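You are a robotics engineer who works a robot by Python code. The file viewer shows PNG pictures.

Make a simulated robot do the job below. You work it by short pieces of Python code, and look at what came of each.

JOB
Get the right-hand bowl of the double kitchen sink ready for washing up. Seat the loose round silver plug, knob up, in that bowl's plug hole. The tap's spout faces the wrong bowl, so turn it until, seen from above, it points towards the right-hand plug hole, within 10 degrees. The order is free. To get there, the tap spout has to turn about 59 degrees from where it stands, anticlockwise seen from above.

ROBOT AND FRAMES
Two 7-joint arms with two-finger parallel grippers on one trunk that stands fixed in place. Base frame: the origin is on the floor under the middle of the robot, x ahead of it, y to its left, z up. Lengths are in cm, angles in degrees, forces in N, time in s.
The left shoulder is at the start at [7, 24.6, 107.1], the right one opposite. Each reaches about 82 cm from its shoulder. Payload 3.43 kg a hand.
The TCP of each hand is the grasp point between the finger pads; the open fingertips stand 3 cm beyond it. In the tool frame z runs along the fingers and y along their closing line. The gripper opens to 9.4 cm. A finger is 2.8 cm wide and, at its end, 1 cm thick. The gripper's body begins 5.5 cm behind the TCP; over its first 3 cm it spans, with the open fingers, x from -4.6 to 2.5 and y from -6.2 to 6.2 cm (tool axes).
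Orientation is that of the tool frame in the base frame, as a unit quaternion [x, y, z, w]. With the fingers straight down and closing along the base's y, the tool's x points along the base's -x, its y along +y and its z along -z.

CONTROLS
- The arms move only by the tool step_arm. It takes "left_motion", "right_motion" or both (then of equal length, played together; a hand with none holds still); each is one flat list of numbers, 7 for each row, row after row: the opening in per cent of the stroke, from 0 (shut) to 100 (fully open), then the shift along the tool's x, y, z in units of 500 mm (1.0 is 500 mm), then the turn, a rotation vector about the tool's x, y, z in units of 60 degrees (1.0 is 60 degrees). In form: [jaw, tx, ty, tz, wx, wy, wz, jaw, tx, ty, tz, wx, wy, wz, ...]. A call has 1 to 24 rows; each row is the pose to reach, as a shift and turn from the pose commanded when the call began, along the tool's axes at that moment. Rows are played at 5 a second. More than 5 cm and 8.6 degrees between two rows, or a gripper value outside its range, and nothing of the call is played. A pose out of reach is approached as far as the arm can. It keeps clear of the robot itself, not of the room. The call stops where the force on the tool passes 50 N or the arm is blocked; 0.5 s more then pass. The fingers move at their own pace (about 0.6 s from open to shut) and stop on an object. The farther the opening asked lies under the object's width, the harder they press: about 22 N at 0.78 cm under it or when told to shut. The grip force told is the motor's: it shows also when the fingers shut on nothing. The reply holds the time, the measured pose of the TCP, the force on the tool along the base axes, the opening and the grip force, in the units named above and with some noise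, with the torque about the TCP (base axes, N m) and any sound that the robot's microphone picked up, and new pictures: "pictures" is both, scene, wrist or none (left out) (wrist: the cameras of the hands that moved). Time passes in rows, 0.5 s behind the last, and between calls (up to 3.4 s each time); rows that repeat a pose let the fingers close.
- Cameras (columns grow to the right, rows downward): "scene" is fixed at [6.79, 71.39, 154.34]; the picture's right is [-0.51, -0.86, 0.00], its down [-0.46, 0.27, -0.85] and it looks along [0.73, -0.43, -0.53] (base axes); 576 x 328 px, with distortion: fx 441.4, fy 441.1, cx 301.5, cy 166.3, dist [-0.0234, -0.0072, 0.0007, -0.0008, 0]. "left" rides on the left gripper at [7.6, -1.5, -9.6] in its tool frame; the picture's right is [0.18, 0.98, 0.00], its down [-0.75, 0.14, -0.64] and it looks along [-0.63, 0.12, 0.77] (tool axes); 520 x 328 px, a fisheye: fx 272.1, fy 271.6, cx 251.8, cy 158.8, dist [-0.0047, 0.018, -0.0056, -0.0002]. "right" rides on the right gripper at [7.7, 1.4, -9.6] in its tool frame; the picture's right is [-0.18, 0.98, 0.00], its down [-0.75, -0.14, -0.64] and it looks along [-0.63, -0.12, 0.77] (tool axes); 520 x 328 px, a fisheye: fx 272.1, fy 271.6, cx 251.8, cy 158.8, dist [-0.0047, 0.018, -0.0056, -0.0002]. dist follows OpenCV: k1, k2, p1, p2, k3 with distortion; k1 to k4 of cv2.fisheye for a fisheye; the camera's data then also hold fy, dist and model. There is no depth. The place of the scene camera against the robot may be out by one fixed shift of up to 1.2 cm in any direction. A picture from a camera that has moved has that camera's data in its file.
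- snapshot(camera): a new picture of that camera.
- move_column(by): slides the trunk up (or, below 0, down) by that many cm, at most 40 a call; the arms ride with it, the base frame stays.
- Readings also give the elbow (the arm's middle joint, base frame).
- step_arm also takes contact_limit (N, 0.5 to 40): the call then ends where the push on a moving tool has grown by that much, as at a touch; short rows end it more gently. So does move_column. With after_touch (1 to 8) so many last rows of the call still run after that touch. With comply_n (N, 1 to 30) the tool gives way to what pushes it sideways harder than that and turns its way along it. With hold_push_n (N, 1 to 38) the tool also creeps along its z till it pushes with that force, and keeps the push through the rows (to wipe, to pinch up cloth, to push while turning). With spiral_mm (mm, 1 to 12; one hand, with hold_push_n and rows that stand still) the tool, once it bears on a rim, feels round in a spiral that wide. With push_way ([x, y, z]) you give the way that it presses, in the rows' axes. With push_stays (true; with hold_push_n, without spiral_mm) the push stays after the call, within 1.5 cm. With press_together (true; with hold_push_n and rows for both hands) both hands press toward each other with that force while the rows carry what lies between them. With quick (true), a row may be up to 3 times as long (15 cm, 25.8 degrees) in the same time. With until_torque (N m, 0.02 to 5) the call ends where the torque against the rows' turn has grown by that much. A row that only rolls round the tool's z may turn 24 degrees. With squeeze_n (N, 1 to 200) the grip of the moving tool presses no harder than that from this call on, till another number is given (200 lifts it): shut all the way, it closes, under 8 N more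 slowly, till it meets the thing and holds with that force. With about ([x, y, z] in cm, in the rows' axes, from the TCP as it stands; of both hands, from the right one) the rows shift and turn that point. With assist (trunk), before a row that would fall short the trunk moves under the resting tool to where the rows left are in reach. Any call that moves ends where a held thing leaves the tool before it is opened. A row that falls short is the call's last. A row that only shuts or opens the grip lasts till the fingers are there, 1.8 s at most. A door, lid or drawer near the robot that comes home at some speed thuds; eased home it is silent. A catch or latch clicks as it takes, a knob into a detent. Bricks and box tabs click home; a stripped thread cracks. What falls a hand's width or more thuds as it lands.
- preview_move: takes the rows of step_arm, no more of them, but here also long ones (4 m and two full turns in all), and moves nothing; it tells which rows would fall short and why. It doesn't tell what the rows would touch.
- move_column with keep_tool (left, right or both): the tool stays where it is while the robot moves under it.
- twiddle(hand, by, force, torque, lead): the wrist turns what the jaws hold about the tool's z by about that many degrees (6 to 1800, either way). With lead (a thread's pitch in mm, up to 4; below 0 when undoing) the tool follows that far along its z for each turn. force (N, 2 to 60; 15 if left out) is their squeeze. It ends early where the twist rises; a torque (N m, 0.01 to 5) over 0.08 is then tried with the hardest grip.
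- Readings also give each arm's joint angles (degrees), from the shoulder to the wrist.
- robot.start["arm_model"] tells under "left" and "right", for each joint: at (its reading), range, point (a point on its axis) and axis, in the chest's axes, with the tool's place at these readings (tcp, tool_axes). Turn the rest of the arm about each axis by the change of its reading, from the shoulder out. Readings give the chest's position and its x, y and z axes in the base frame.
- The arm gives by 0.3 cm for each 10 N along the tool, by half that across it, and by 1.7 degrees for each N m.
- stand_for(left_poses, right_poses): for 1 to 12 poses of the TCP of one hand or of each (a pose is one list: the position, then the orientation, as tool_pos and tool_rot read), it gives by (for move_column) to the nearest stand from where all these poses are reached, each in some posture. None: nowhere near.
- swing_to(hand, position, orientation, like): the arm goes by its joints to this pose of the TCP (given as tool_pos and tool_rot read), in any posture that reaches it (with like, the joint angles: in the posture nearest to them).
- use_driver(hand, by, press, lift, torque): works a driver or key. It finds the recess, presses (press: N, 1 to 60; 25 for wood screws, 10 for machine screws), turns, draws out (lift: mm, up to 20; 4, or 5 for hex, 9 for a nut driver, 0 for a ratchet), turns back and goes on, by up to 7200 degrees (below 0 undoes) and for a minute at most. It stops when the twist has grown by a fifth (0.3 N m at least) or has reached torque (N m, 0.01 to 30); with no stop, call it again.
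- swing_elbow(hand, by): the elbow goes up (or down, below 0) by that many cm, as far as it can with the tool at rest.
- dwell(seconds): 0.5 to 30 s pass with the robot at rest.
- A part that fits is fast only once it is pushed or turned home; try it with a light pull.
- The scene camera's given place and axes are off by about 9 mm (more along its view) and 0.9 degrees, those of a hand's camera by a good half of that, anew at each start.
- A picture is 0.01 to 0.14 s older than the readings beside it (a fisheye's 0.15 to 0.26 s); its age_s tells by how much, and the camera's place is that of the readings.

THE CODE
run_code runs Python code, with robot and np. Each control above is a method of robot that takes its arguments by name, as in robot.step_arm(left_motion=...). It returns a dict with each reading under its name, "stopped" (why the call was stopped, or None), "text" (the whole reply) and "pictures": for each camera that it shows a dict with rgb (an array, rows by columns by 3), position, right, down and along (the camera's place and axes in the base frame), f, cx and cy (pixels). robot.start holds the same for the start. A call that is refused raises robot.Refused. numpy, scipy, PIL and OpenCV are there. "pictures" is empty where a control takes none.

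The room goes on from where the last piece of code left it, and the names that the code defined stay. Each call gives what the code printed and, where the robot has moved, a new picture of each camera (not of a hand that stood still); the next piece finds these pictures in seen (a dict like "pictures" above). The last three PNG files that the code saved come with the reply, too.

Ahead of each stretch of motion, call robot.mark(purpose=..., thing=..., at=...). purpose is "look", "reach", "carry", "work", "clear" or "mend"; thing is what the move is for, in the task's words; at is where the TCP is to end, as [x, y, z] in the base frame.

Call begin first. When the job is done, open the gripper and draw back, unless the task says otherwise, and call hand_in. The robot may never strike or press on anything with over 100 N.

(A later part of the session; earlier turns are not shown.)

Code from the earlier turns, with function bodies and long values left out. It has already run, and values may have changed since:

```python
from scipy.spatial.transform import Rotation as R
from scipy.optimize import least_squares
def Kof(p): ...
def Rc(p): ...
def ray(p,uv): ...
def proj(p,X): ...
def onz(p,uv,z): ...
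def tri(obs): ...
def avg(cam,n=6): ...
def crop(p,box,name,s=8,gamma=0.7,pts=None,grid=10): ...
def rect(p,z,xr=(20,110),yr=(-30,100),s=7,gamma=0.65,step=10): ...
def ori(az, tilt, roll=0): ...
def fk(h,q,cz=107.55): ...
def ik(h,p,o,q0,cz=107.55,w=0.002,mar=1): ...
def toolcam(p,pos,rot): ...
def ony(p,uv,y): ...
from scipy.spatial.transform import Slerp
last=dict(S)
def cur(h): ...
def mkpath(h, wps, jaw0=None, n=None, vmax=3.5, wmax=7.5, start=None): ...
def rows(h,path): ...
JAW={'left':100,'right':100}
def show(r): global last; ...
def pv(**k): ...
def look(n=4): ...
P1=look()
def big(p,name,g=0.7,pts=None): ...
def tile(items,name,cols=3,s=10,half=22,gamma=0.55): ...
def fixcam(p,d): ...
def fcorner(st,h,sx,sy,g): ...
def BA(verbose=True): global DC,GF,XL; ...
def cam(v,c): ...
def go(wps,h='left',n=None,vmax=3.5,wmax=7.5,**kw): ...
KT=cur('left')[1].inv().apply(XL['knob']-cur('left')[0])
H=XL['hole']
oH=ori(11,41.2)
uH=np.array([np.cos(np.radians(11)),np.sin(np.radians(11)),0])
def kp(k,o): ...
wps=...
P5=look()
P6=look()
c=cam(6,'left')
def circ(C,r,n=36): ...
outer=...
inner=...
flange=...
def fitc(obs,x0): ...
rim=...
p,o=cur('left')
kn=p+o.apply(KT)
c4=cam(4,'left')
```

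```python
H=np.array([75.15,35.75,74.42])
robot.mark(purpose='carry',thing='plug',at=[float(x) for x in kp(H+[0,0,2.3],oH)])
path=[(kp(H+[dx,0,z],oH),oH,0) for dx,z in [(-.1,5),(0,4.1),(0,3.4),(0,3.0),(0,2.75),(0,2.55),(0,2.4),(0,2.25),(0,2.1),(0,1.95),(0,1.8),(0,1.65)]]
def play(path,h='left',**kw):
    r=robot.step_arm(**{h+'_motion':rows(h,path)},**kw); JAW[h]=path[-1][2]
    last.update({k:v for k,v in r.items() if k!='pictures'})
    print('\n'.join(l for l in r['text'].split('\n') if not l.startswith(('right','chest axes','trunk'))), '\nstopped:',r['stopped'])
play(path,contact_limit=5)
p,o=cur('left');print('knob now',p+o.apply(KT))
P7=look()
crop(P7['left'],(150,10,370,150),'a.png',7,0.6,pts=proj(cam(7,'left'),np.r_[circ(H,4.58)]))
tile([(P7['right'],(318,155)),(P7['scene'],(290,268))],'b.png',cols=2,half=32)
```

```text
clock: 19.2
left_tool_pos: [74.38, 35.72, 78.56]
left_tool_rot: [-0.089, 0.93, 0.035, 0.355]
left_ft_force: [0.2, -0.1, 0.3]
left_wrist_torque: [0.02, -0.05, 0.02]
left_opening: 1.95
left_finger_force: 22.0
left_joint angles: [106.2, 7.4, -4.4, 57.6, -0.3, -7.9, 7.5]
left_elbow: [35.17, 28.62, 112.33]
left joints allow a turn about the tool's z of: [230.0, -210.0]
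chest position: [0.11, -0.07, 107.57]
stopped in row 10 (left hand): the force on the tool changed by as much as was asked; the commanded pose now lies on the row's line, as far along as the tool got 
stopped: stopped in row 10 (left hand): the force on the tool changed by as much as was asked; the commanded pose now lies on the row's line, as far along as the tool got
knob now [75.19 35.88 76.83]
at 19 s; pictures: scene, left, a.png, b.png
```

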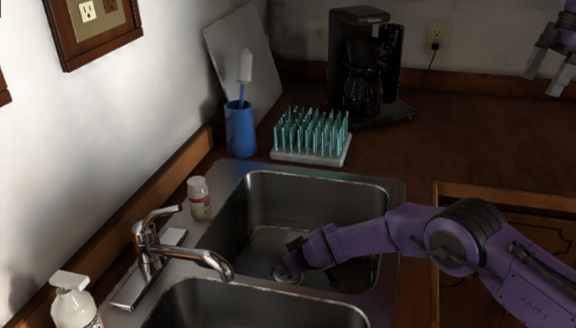

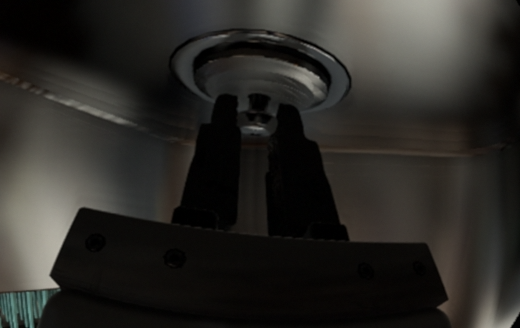

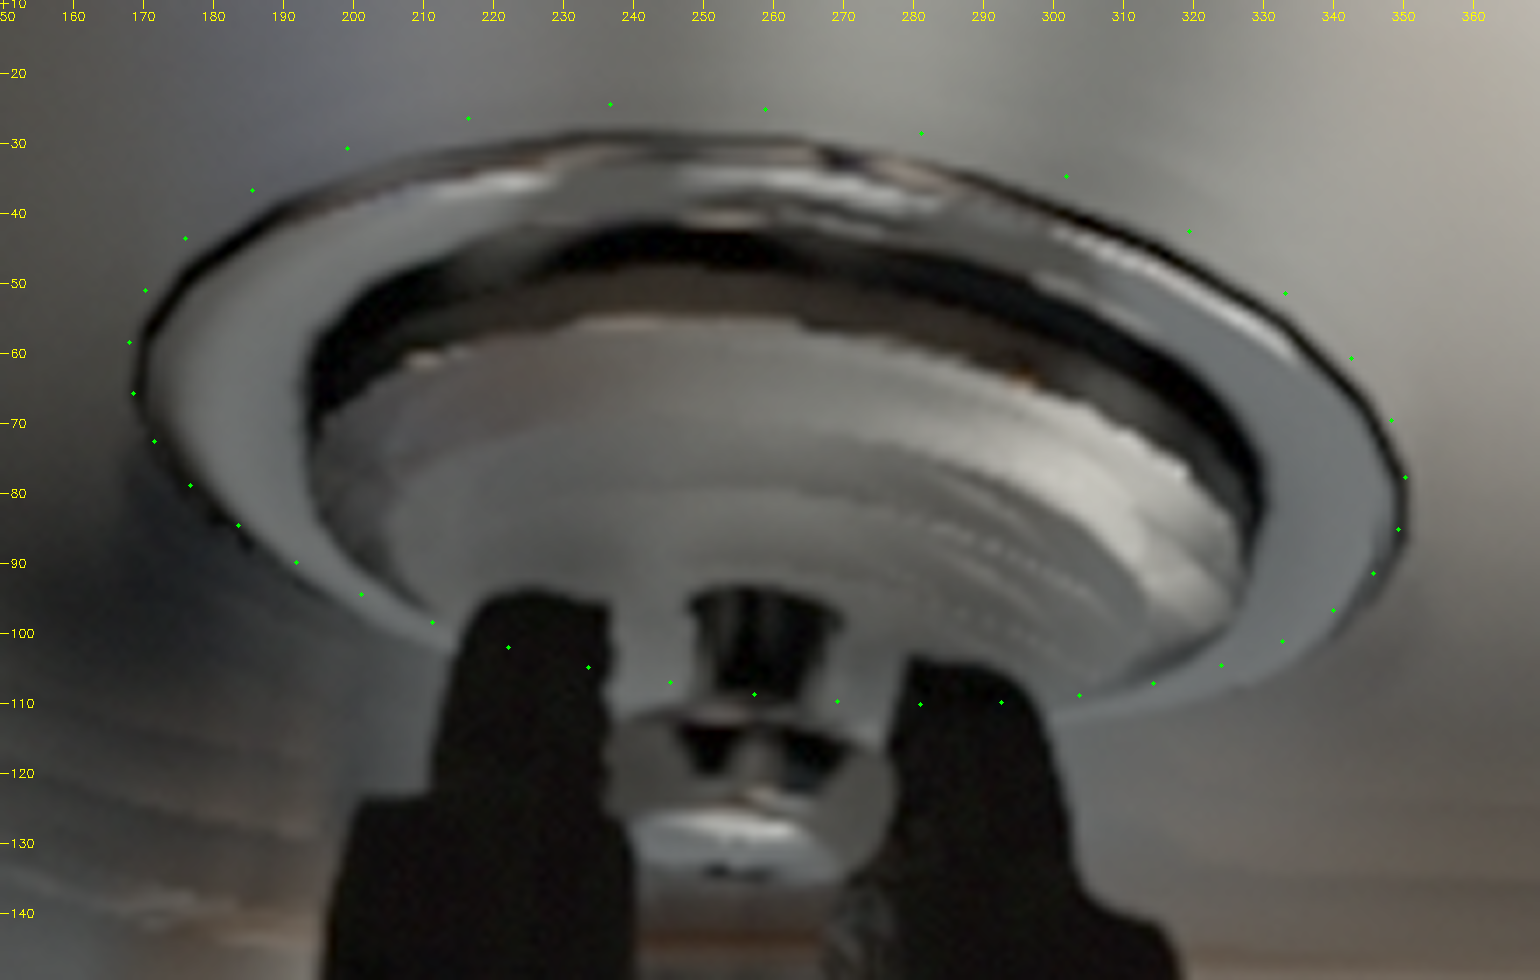

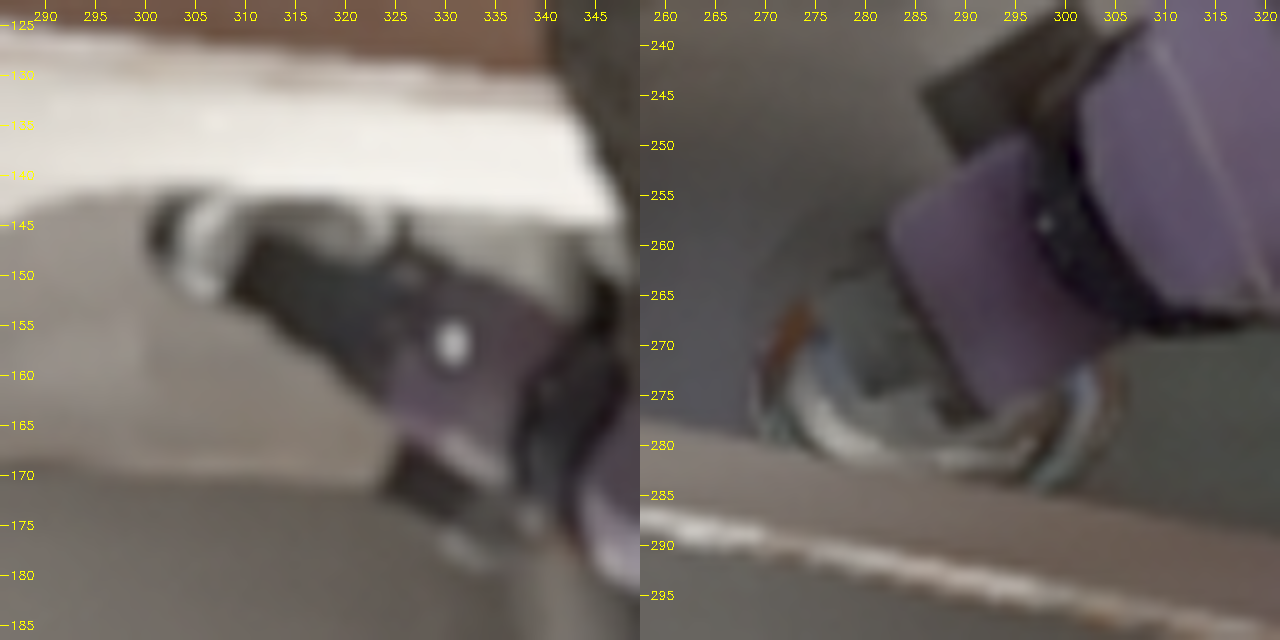

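```python
c7=cam(7,'left')
fl7=[(168.7,64),(172,52),(183,42),(200,34),(222,29.3),(245,27.8),(270,29.8),(295,36.5),(320,47),(340,61),(349,74),(351,82),(347,93),(338,102),(324,108),(305,112.5),(212,102),(195,94),(180,82),(172,73)]
rim7=[(193.3,77),(196,69),(204,63),(220,57.3),(245,54.6),(270,56.5),(290,61.3),(310,70),(324,82),(328,91),(325,99),(315,106),(303,110),(197,87),(206,95)]
def fitr(c,pts,r,x0):
    s=least_squares(lambda x:[np.linalg.norm(onz(c,uv,x[2])-x)-r for uv in pts],x0);return s.x,np.std(s.fun)
print(fitr(c7,fl7,4.58,H));print(fitr(c7,rim7,3.40,H))
flange[(7,'left')]=fl7;print(fitc(flange,np.r_[H,4.5]))
print(fitc({(4,'left'):rim,(3,'left'):[(197.7,57),(202,68),(215,78),(232,86),(275,91),(295,88.5),(310,81),(316.7,69),(311,58),(300,48)],(2,'left'):[(219.3,33),(289.7,41),(232,52),(270,56.3)]},[76,-5,92,3.4]))
```

```text
(array([75.14, 35.82, 74.6 ]), np.float64(0.06278568438018407))
(array([75.24, 35.95, 74.91]), np.float64(0.012193466168645974))
(array([74.9 , 35.72, 74.72,  4.49]), np.float64(0.0765327405798639))
(array([75.85, -4.97, 92.05,  3.36]), np.float64(0.055974593924266215))
at 19 s; pictures: none, as the robot has not moved
```

```python
p,o=cur('left')
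robot.mark(purpose='work',thing='plug',at=[float(x) for x in p+[-.08,-.1,-.15]])
play([(p+[-.08,-.1,0],o,0)]*5,hold_push_n=10,push_way=[float(x) for x in o.inv().apply([0,0,-1])])
p,o=cur('left');print('knob now',p+o.apply(KT))
P8=look()
crop(P8['left'],(150,10,370,150),'a.png',7,0.6)
```

```text
clock: 20.4
left_tool_pos: [74.35, 35.69, 78.54]
left_tool_rot: [-0.089, 0.929, 0.036, 0.358]
left_ft_force: [0.8, 2.3, 10.1]
left_mean force: [1.63, 2.97, 7.36]
left_wrist_torque: [-0.01, -0.09, 0.04]
left_opening: 1.95
left_finger_force: 21.4
left_joint angles: [105.8, 7.2, -4.6, 57.4, -0.2, -7.3, 7.6]
left_elbow: [35.37, 28.62, 112.16]
left joints allow a turn about the tool's z of: [230.0, -210.0]
chest position: [-0.11, 0.01, 107.59] 
stopped: None
knob now [75.17 35.85 76.82]
at 20 s; pictures: scene, a.png
```

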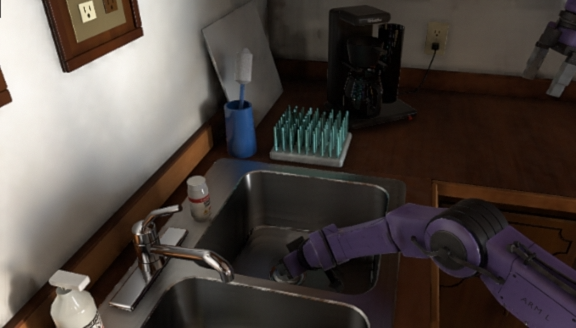

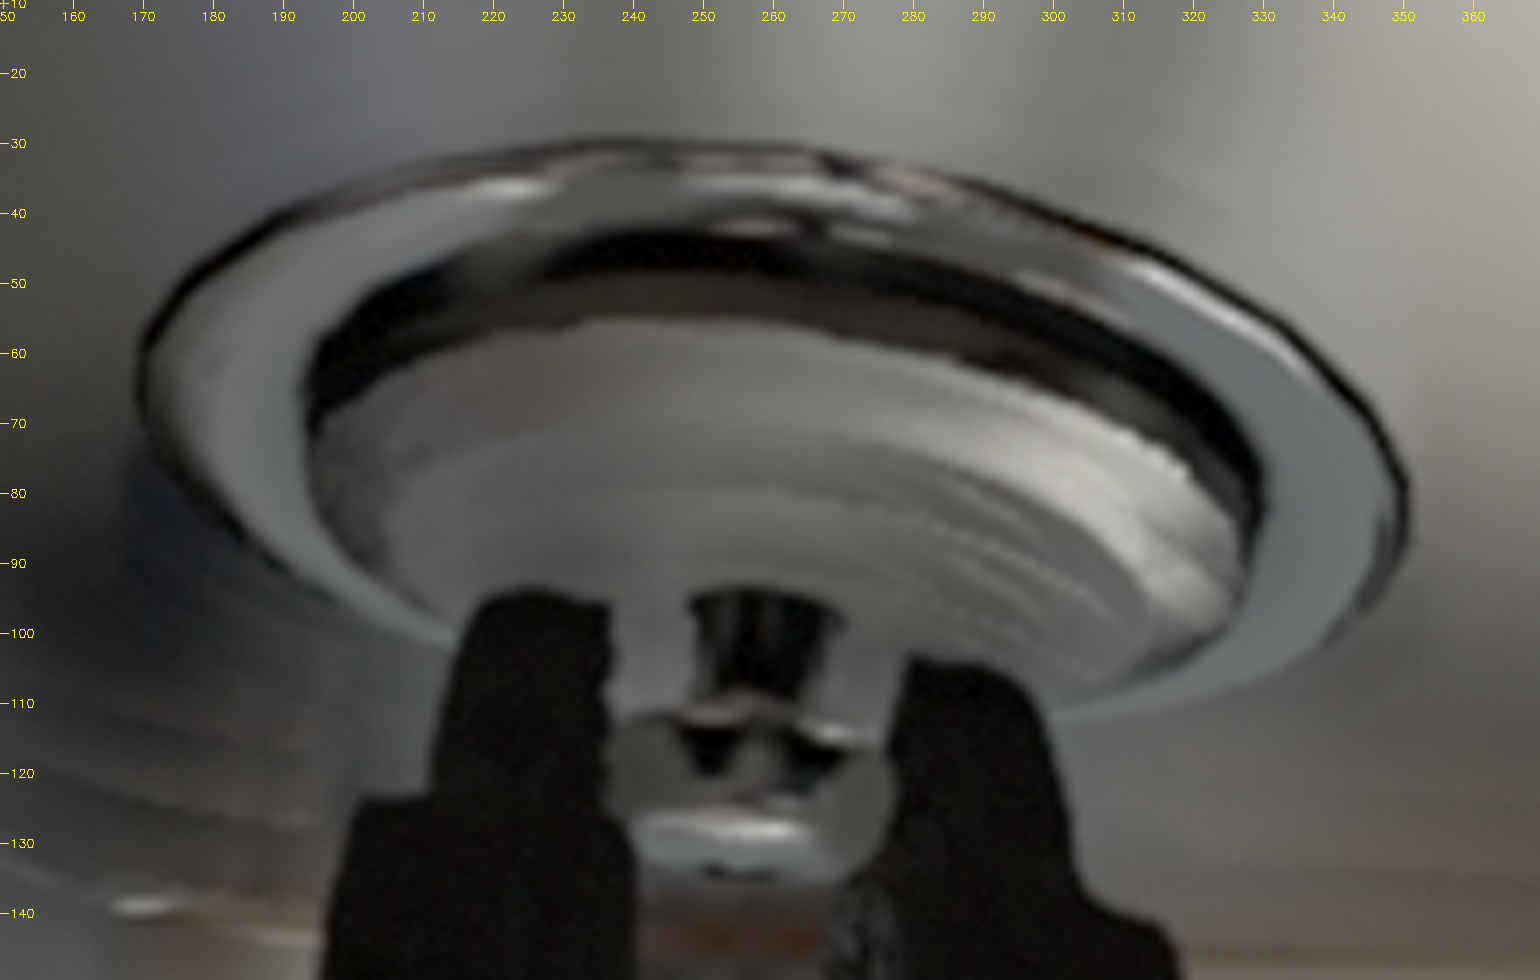

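```python
p,o=cur('left')
pe=p-1.5*uH+[0,0,3.6]
robot.mark(purpose='clear',thing='plug',at=[float(x) for x in pe])
play([(p+[0,0,.1],o,30),(p+[0,0,.2],o,42),(p+[0,0,.4],o,48),(p-.5*uH+[0,0,1.8],o,52),(pe,o,55)])
P9=look()
crop(P9['left'],(160,0,370,110),'a.png',7,0.6)
tile([(P9['right'],(318,155)),(P9['scene'],(290,268))],'b.png',cols=2,half=32)
```

```text
clock: 23.6
left_tool_pos: [72.95, 35.3, 81.6]
left_tool_rot: [-0.09, 0.931, 0.035, 0.353]
left_ft_force: [0.6, -0.6, 0.8]
left_wrist_torque: [-0.04, 0.02, 0.0]
left_opening: 5.15
left_finger_force: 0.0
left_joint angles: [114.0, 6.6, -5.5, 67.1, -0.6, -6.0, 7.3]
left_elbow: [34.56, 28.13, 116.01]
left joints allow a turn about the tool's z of: [240.0, -220.0]
chest position: [0.26, -0.1, 107.61] 
stopped: None
at 24 s; pictures: scene, left, a.png, b.png
```

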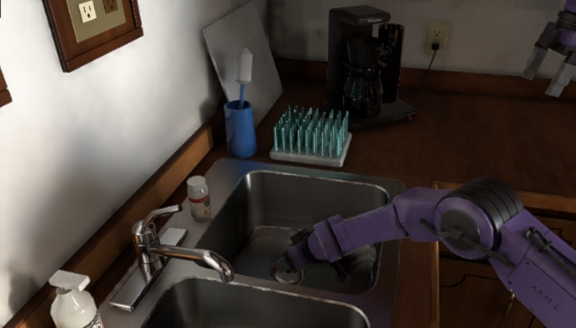

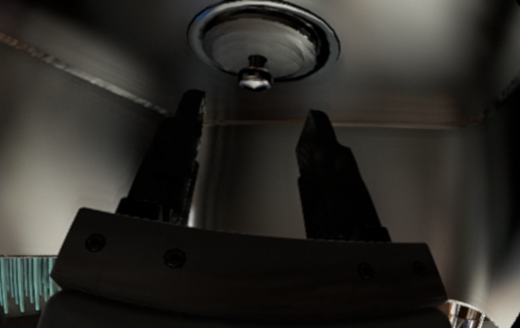

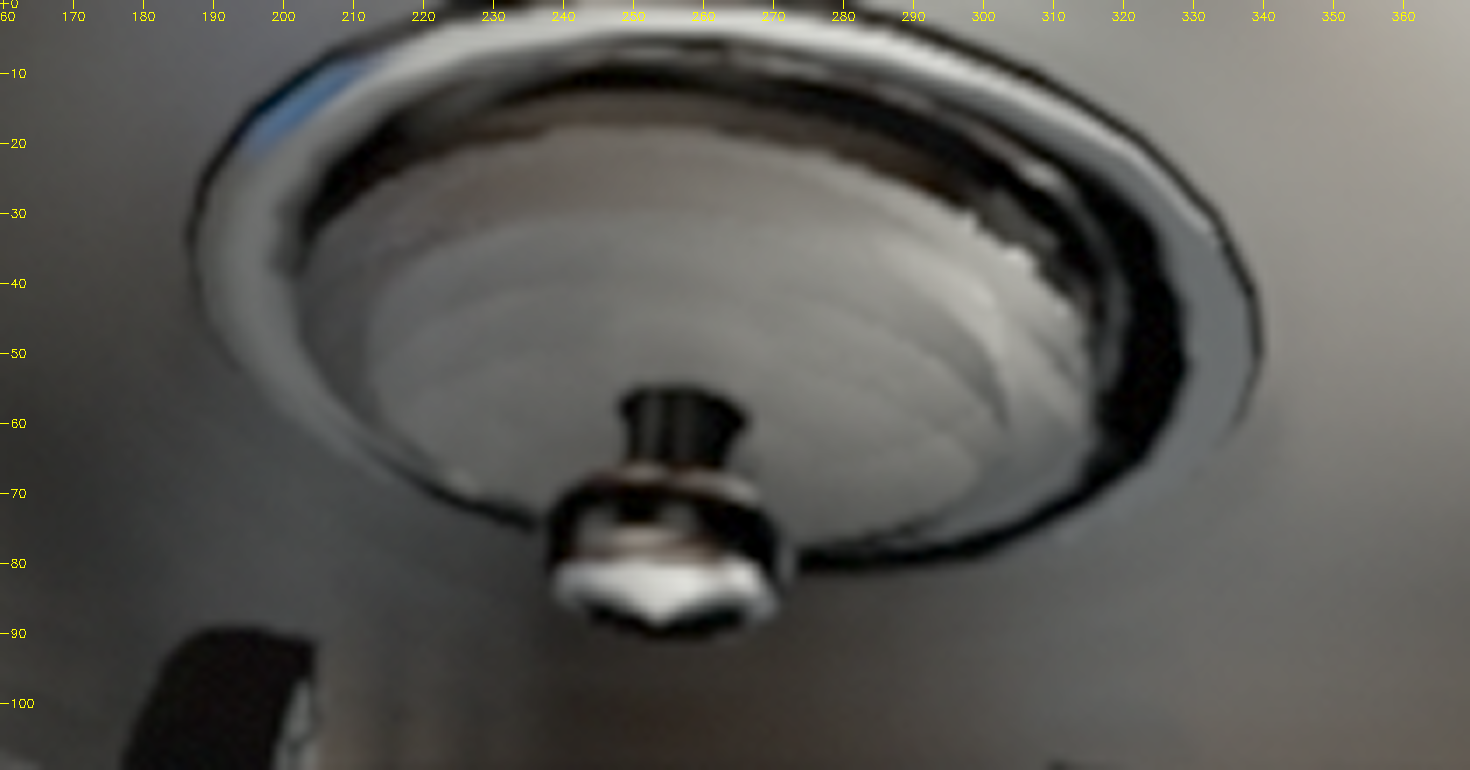

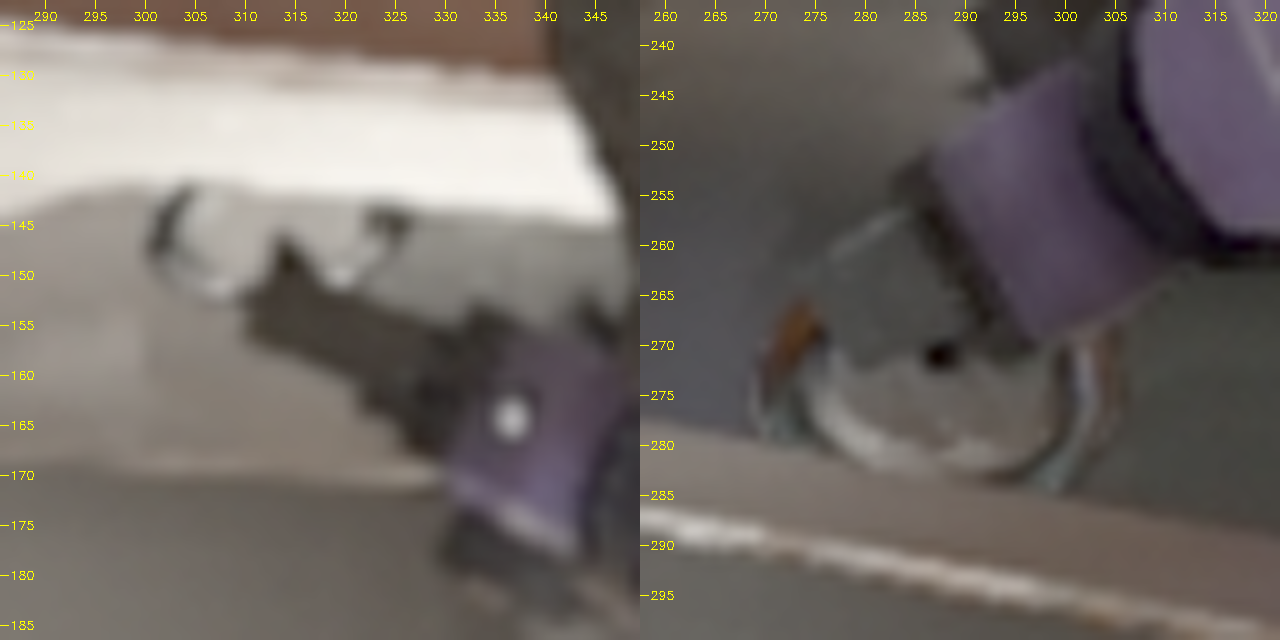

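```python
c9=cam(9,'left')
fl9=[(186,34),(188,24),(195,15),(206,7),(220,1),(285,0.5),(300,6),(318,17),(332,30),(339,42),(340,50),(336.5,60),(326,69),(193,51),(188,43),(203,61)]
rim9=[(202.3,42),(205,33),(212,26),(225,20.3),(245,17.3),(265,19),(285,24.5),(300,32),(311,43),(315.8,54),(314,64),(306,72),(294,76.5),(280,78.3),(232,72.7),(220,67),(210,59),(204,50)]
F9,e=fitr(c9,fl9,4.58,H);print(F9,e);print(fitr(c9,rim9,3.40,H))
def fitplug(c,rimp,kuv,x0,r=3.40,hk=1.8):
    def f(x):
        n=np.array([x[3],x[4],1]);n/=np.linalg.norm(n);res=[]
        for uv in rimp:
            o,d=ray(c,uv);X=o+d*((x[:3]-o)@n)/(d@n);res.append(np.linalg.norm(X-x[:3])-r)
        return np.r_[res,(proj(c,x[:3]+hk*n)[0]-kuv)*.05]
    s=least_squares(f,np.r_[x0,0,0]);return s.x[:3],np.degrees(s.x[3:]),np.std(s.fun)
print('now',fitplug(c9,rim9,(254.3,78.3),H))
print('held',fitplug(c7,rim7,(257,122.7),H))
print('counter',fitplug(c4,rim,(257,122.7),[76,-5,92]))
crop(P9['left'],(160,0,370,110),'a.png',7,0.5,pts=proj(c9,np.r_[circ(F9,4.58),circ(F9+[0,0,.4],3.4),[F9+[0,0,2.2]]]))
```

```text
[75.16 35.76 74.66] 0.031592556508152105
(array([75.1 , 35.59, 75.13]), np.float64(0.05597286916551156))
now (array([75.26, 35.62, 75.03]), array([-0.61, -1.22]), np.float64(0.0378660703808428))
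held (array([75.27, 35.97, 74.9 ]), array([-0.24,  0.  ]), np.float64(0.018744670767317385))
counter (array([75.97, -5.02, 91.98]), array([ 0.22, -0.16]), np.float64(0.024159536247653657))
at 24 s; pictures: a.png
```

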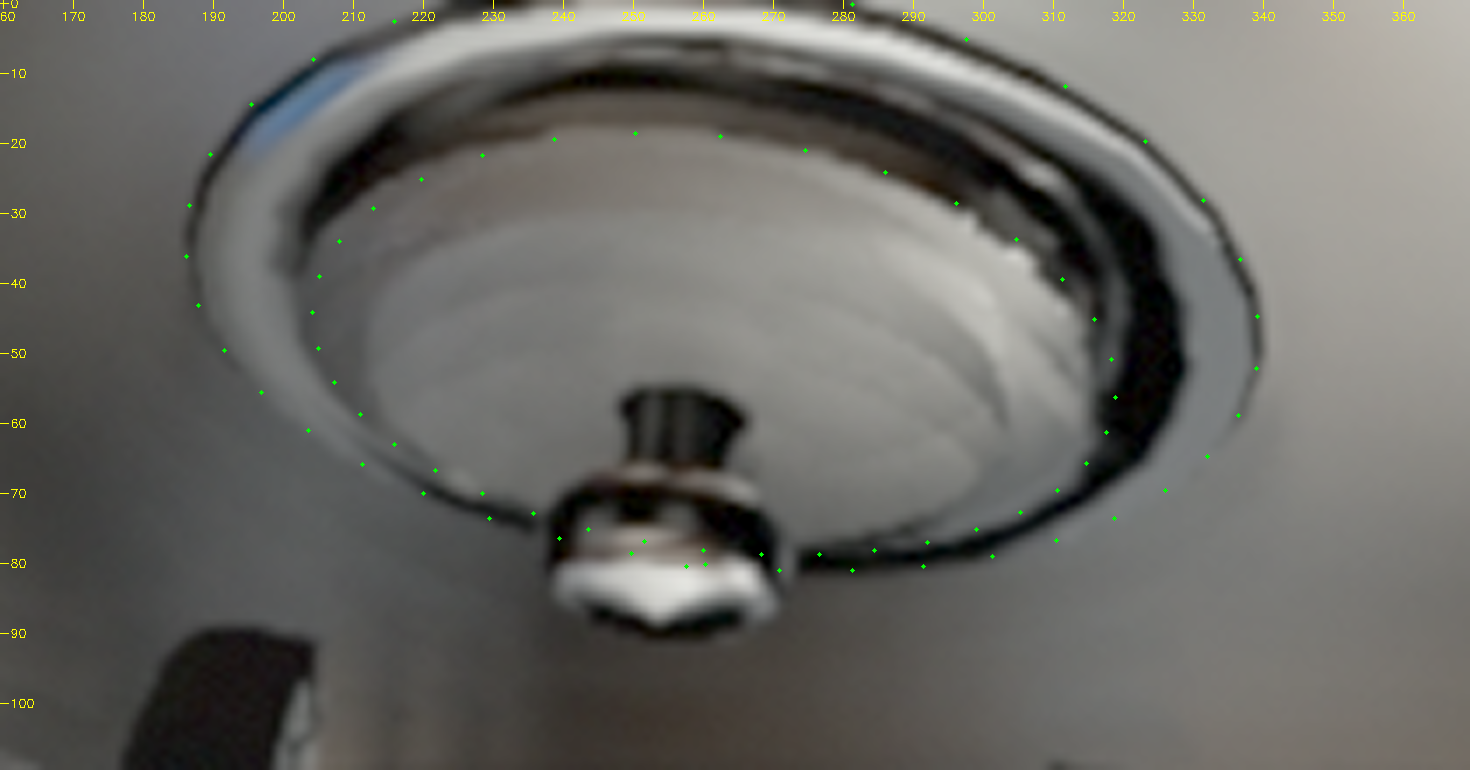

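```python
crop(P1['left'],(380,85,510,230),'a.png',8,0.7)
crop(P5['left'],(400,180,520,328),'b.png',8,0.7)
crop(P9['scene'],(95,190,255,320),'c.png',8)
```

```text
at 24 s; pictures: a.png, b.png, c.png
```

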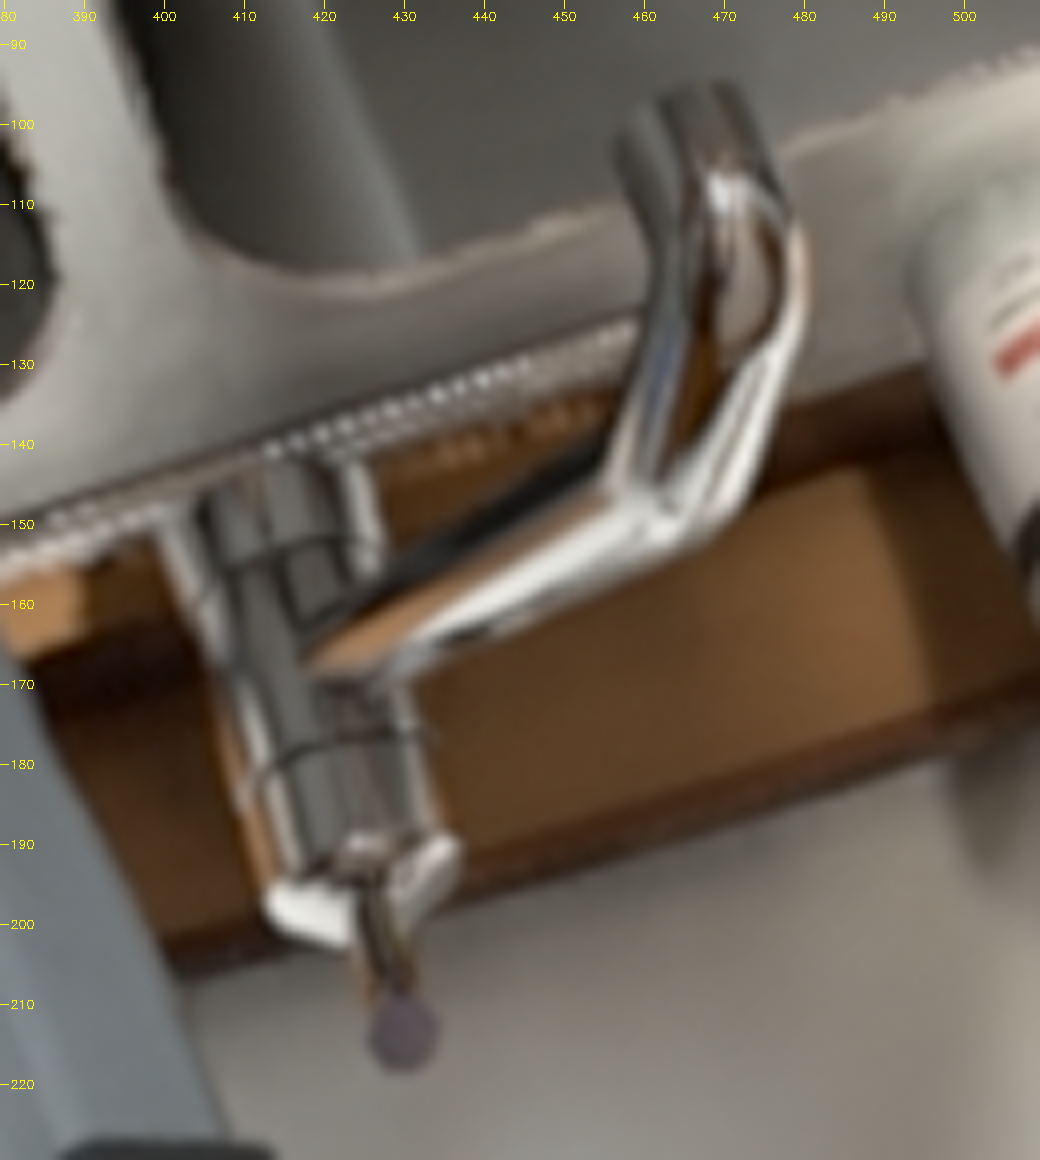

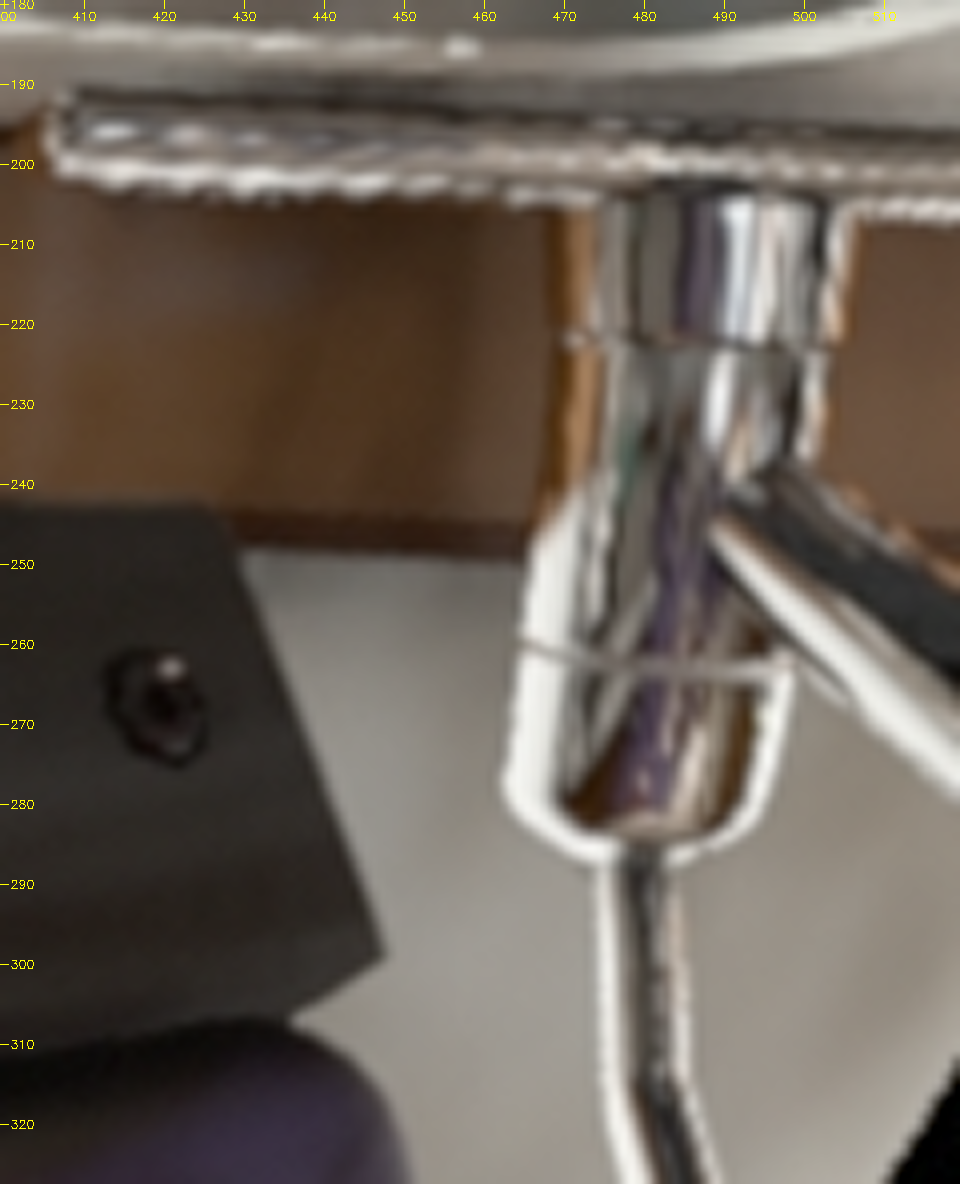

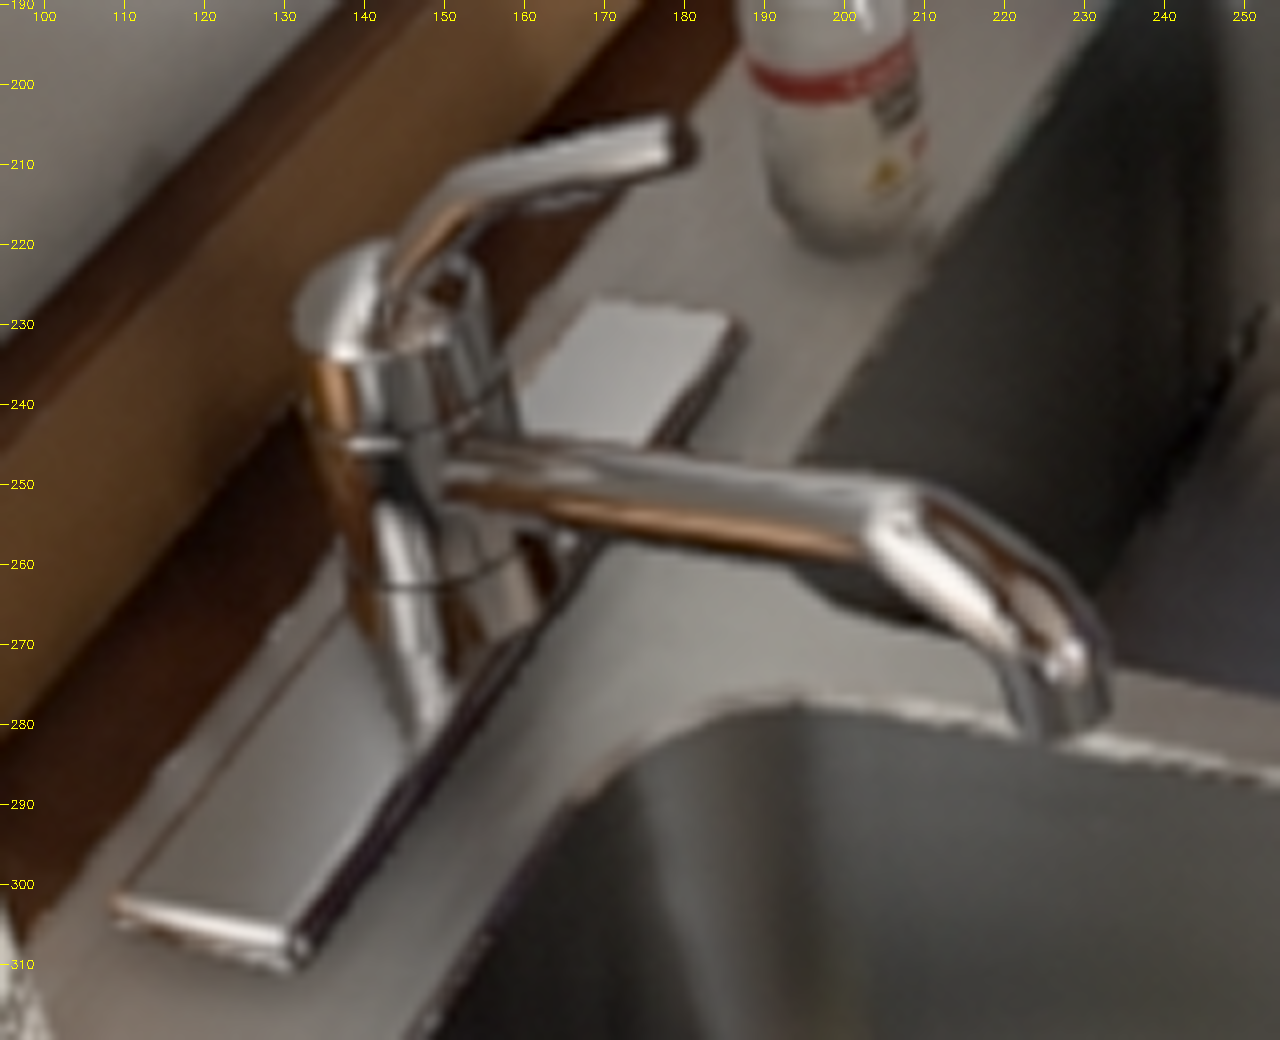

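```python
sc=cam(9,'scene');l0=cam(0,'left');l1=cam(1,'left');l5=cam(5,'left')
T={}
T['seamU']=tri([(sc,(145.5,237.5)),(l1,(421,182)),(l5,(481.5,261))])
T['seamL']=tri([(sc,(150.3,255.5)),(l1,(415.5,159)),(l5,(486.5,222))])
T['bend']=tri([(sc,(205.5,254.7)),(l1,(464,143.5))])
T['bend2']=tri([(sc,(225.8,271.5)),(l1,(470,113)),(l0,(272,207))])
T['tip']=tri([(sc,(227.2,278.3)),(l1,(465,102.3)),(l0,(271.7,200))])
for k_,v in T.items(): print(k_,v)
A=(T['seamU'][0]+T['seamL'][0])/2
def ang(X): d=X-A; return np.degrees(np.arctan2(d[1],d[0])),np.hypot(d[0],d[1])
for k_ in ['bend','bend2','tip']: print(k_,ang(T[k_][0]))
print('hole',ang(H),'lever',ang(XL['lever']))
print('bottle',onz(sc,(201,216),91.6),tri([(sc,(196,180.5)),(l5,(357,243))]))
print('spout dia',11.5/441*((T['bend'][0]-sc['position'])@sc['along']))
```

```text
seamU (array([75.27, 65.04, 99.31]), [0.2, 0.19, 0.17])
seamL (array([75.19, 65.06, 94.82]), [0.15, 0.13, 0.11])
bend (array([ 60.37,  58.3 , 103.31]), [0.2, 0.2])
bend2 (array([ 56.77,  56.43, 102.12]), [0.11, 0.02, 0.1])
tip (array([ 56.68,  56.41, 100.71]), [0.15, 0.04, 0.12])
bend (np.float64(-155.55156730746683), np.float64(16.32350050889959))
bend2 (np.float64(-154.9713905862903), np.float64(20.376732209793374))
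tip (np.float64(-155.02592872004138), np.float64(20.46700727820294))
hole (np.float64(-90.15988220816307), np.float64(29.302054651655347)) lever (np.float64(-134.51425619133587), np.float64(8.27331964378195))
bottle [85.76 51.64 91.6 ] (array([86.04, 52.11, 99.39]), [1.6, 1.6])
spout dia 1.8721831659392483
at 24 s; pictures: none, as the robot has not moved
```

```python
th0=-155.1
G0=(T['bend'][0]+T['bend2'][0])/2
ta=T['bend'][0]-T['bend2'][0];ta/=np.linalg.norm(ta)
zt=ori(th0+180-45,43).as_matrix()[:,2]; yt=np.cross(ta,zt);yt/=np.linalg.norm(yt);xt=np.cross(yt,zt)
oT=R.from_matrix(np.c_[xt,yt,zt]); pT=G0-1.1*zt
print(G0,pT,oT.as_matrix())
def arc(a,p=None,o=None):
    Rz=R.from_euler('z',a,degrees=True); return A+Rz.apply((pT if p is None else p)-A),Rz*(oT if o is None else o)
def seg(a,b,r,n=12): return [np.r_[np.array(a)*(1-t)+np.array(b)*t,r] for t in np.linspace(0,1,n)]
soap=onz(l1,(508,113),91.6);print('soap',soap)
def obst(a):
    Rz=R.from_euler('z',a,degrees=True);f=lambda X:A+Rz.apply(np.array(X)-A)
    return {'spout':np.array(seg([A[0],A[1],97],f(T['bend'][0]),1)+seg(f(T['bend'][0]),f(T['bend2'][0]),1)+seg(f(T['bend2'][0]),f(T['tip'][0]),1)),
    'lever':np.array(seg([A[0],A[1],105],XL['lever'],.8)+seg([A[0],A[1],92],[A[0],A[1],102],2.4)),
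    'soap':np.array(seg(soap,soap+[0,0,18],4)),'pill':np.array(seg([86,51.7,92],[86,51.7,99],2.6)),
    'rim':np.array(seg([50,35.5,91.6],[72,57.5,91.6],0,30)+seg([50,30,91.6],[71,9.5,91.6],0,30)+seg([76,57,91.6],[96,36,91.6],0,30))}
def box(x,y,z,n=4): return np.array(np.meshgrid(np.linspace(*x,n),np.linspace(*y,n),np.linspace(*z,n))).reshape(3,-1).T
def handpts(j):
    w=j*.047
    return np.r_[box((-1.4,1.4),(w,w+1),(0,2.9)),box((-1.4,1.4),(-w-1,-w),(0,2.9)),box((-1.4,1.4),(w,w+1.5),(-5.5,0)),box((-1.4,1.4),(-w-1.5,-w),(-5.5,0)),box((-4.6,2.5),(-6.2,6.2),(-12,-5.5),6),box((6,11),(-3.5,.5),(-13.5,-8.5)),box((-4.5,4.5),(-4.5,4.5),(-24,-12))]
def clear(path,angs=None):
    for i,(p,o,j) in enumerate(path):
        X=p+o.apply(handpts(j));O=obst(0 if angs is None else angs[i])
        print(i,np.round(p,1),{k:round(float((np.linalg.norm(X[:,None]-v[None,:,:3],axis=2)-v[:,3]).min()),1) for k,v in O.items()})
p,o=cur('left');sl=Slerp([0,1],R.concatenate([o,oT]))
pre=pT-5.5*zt
wT=[([70,37,97],sl(.12),55),([60,48,110],sl(.6),55),(pT-8*zt+[.6,-1.6,0.4],sl(.97),55),(pre,oT,55)]
pth=mkpath('left',wT,vmax=3.3)
clear(pth+[(pT-3*zt,oT,55),(pT,oT,50)])
full=pth+[(pT,oT,50)]+[(*arc(a),0) for a in (10,20,30,40,50,60,68)]
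print(len(full));pv(left_motion=rows('left',full[-24:]))
```

```text
[ 58.57  57.36 102.72] [ 57.87  57.62 103.52] [[-0.72 -0.26  0.64]
 [-0.51  0.83 -0.23]
 [-0.47 -0.5  -0.73]]
soap [61.63 79.75 91.6 ]
0 [72.7 35.4 85. ] {'spout': 18.0, 'lever': 20.6, 'soap': 35.4, 'pill': 15.3, 'rim': 5.2}
1 [72.2 35.6 88.3] {'spout': 16.7, 'lever': 18.9, 'soap': 34.9, 'pill': 14.8, 'rim': 3.5}
2 [71.6 36.  91.4] {'spout': 15.6, 'lever': 17.6, 'soap': 34.3, 'pill': 14.4, 'rim': 4.4}
3 [70.8 36.5 94.3] {'spout': 14.8, 'lever': 16.4, 'soap': 33.7, 'pill': 14.5, 'rim': 5.9}
4 [70.  37.  96.9] {'spout': 14.2, 'lever': 15.4, 'soap': 32.9, 'pill': 14.8, 'rim': 6.8}
5 [69.  37.8 99.5] {'spout': 13.2, 'lever': 14.0, 'soap': 31.6, 'pill': 15.2, 'rim': 8.3}
6 [ 67.6  39.2 102.3] {'spout': 11.9, 'lever': 12.7, 'soap': 29.8, 'pill': 15.9, 'rim': 10.4}
7 [ 66.   40.9 105. ] {'spout': 10.5, 'lever': 11.8, 'soap': 27.8, 'pill': 17.0, 'rim': 11.0}
8 [ 64.2  42.9 107.3] {'spout': 9.6, 'lever': 11.5, 'soap': 25.6, 'pill': 18.6, 'rim': 12.2}
9 [ 62.4  45.1 109. ] {'spout': 9.1, 'lever': 10.8, 'soap': 23.4, 'pill': 20.5, 'rim': 13.5}
10 [ 60.6  47.3 109.9] {'spout': 7.4, 'lever': 9.9, 'soap': 21.3, 'pill': 22.2, 'rim': 14.5}
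11 [ 58.7  49.6 110. ] {'spout': 5.1, 'lever': 9.8, 'soap': 19.1, 'pill': 23.7, 'rim': 15.2}
12 [ 56.4  52.5 110. ] {'spout': 3.0, 'lever': 10.7, 'soap': 16.7, 'pill': 25.5, 'rim': 16.6}
13 [ 54.4  55.4 109.9] {'spout': 3.2, 'lever': 12.1, 'soap': 14.7, 'pill': 27.3, 'rim': 18.2}
14 [ 53.4  57.6 109.8] {'spout': 4.3, 'lever': 12.4, 'soap': 13.1, 'pill': 28.4, 'rim': 19.3}
15 [ 54.3  58.9 107.5] {'spout': 3.2, 'lever': 10.9, 'soap': 11.2, 'pill': 26.9, 'rim': 17.5}
16 [ 55.9  58.3 105.7] {'spout': 1.7, 'lever': 9.7, 'soap': 10.7, 'pill': 24.8, 'rim': 15.1}
17 [ 57.9  57.6 103.5] {'spout': 1.2, 'lever': 8.9, 'soap': 10.5, 'pill': 22.4, 'rim': 12.3}
24
every row is in reach
at 24 s; pictures: scene
```

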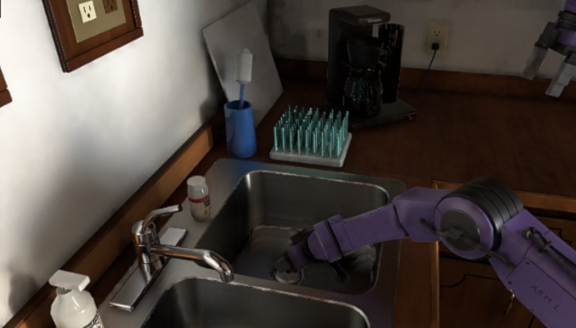

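```python
wT=[([70.8,36.6,97],sl(.12),55),([60.5,48,110],sl(.62),55),(pT-7*zt,oT,55)]
pth=mkpath('left',wT,vmax=2.9)
clear(pth[-5:])
robot.mark(purpose='reach',thing='tap spout',at=[float(x) for x in pT])
play(pth)
P10=look()
big(P10['left'],'a.png',pts=proj(cam(10,'left'),[v[0] for v in T.values()]+[G0,XL['lever']]))
big(P10['scene'],'b.png')
```

```text
0 [ 59.5  49.3 110. ] {'spout': 5.5, 'lever': 9.3, 'soap': 19.2, 'pill': 23.0, 'rim': 14.9}
1 [ 58.   51.5 109.9] {'spout': 3.5, 'lever': 9.5, 'soap': 17.1, 'pill': 24.1, 'rim': 15.8}
2 [ 56.5  54.  109.8] {'spout': 2.3, 'lever': 10.3, 'soap': 15.0, 'pill': 25.3, 'rim': 16.9}
3 [ 54.9  56.6 109.3] {'spout': 2.8, 'lever': 11.2, 'soap': 13.2, 'pill': 26.7, 'rim': 17.9}
4 [ 53.4  59.3 108.6] {'spout': 4.4, 'lever': 11.8, 'soap': 11.6, 'pill': 28.2, 'rim': 18.9}
clock: 27.7
left_tool_pos: [53.25, 59.27, 108.86]
left_tool_rot: [-0.213, 0.906, -0.201, 0.306]
left_ft_force: [0.1, 0.4, 0.1]
left_wrist_torque: [0.05, 0.03, 0.04]
left_opening: 5.15
left_finger_force: 0.0
left_joint angles: [169.5, 43.2, -24.7, 72.3, 24.2, -64.5, -3.3]
left_elbow: [13.35, 45.49, 126.53]
left joints allow a turn about the tool's z of: [170.0, -190.0]
chest position: [0.25, -0.15, 107.66] 
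stopped: None
at 28 s; pictures: scene, left, a.png, b.png
```

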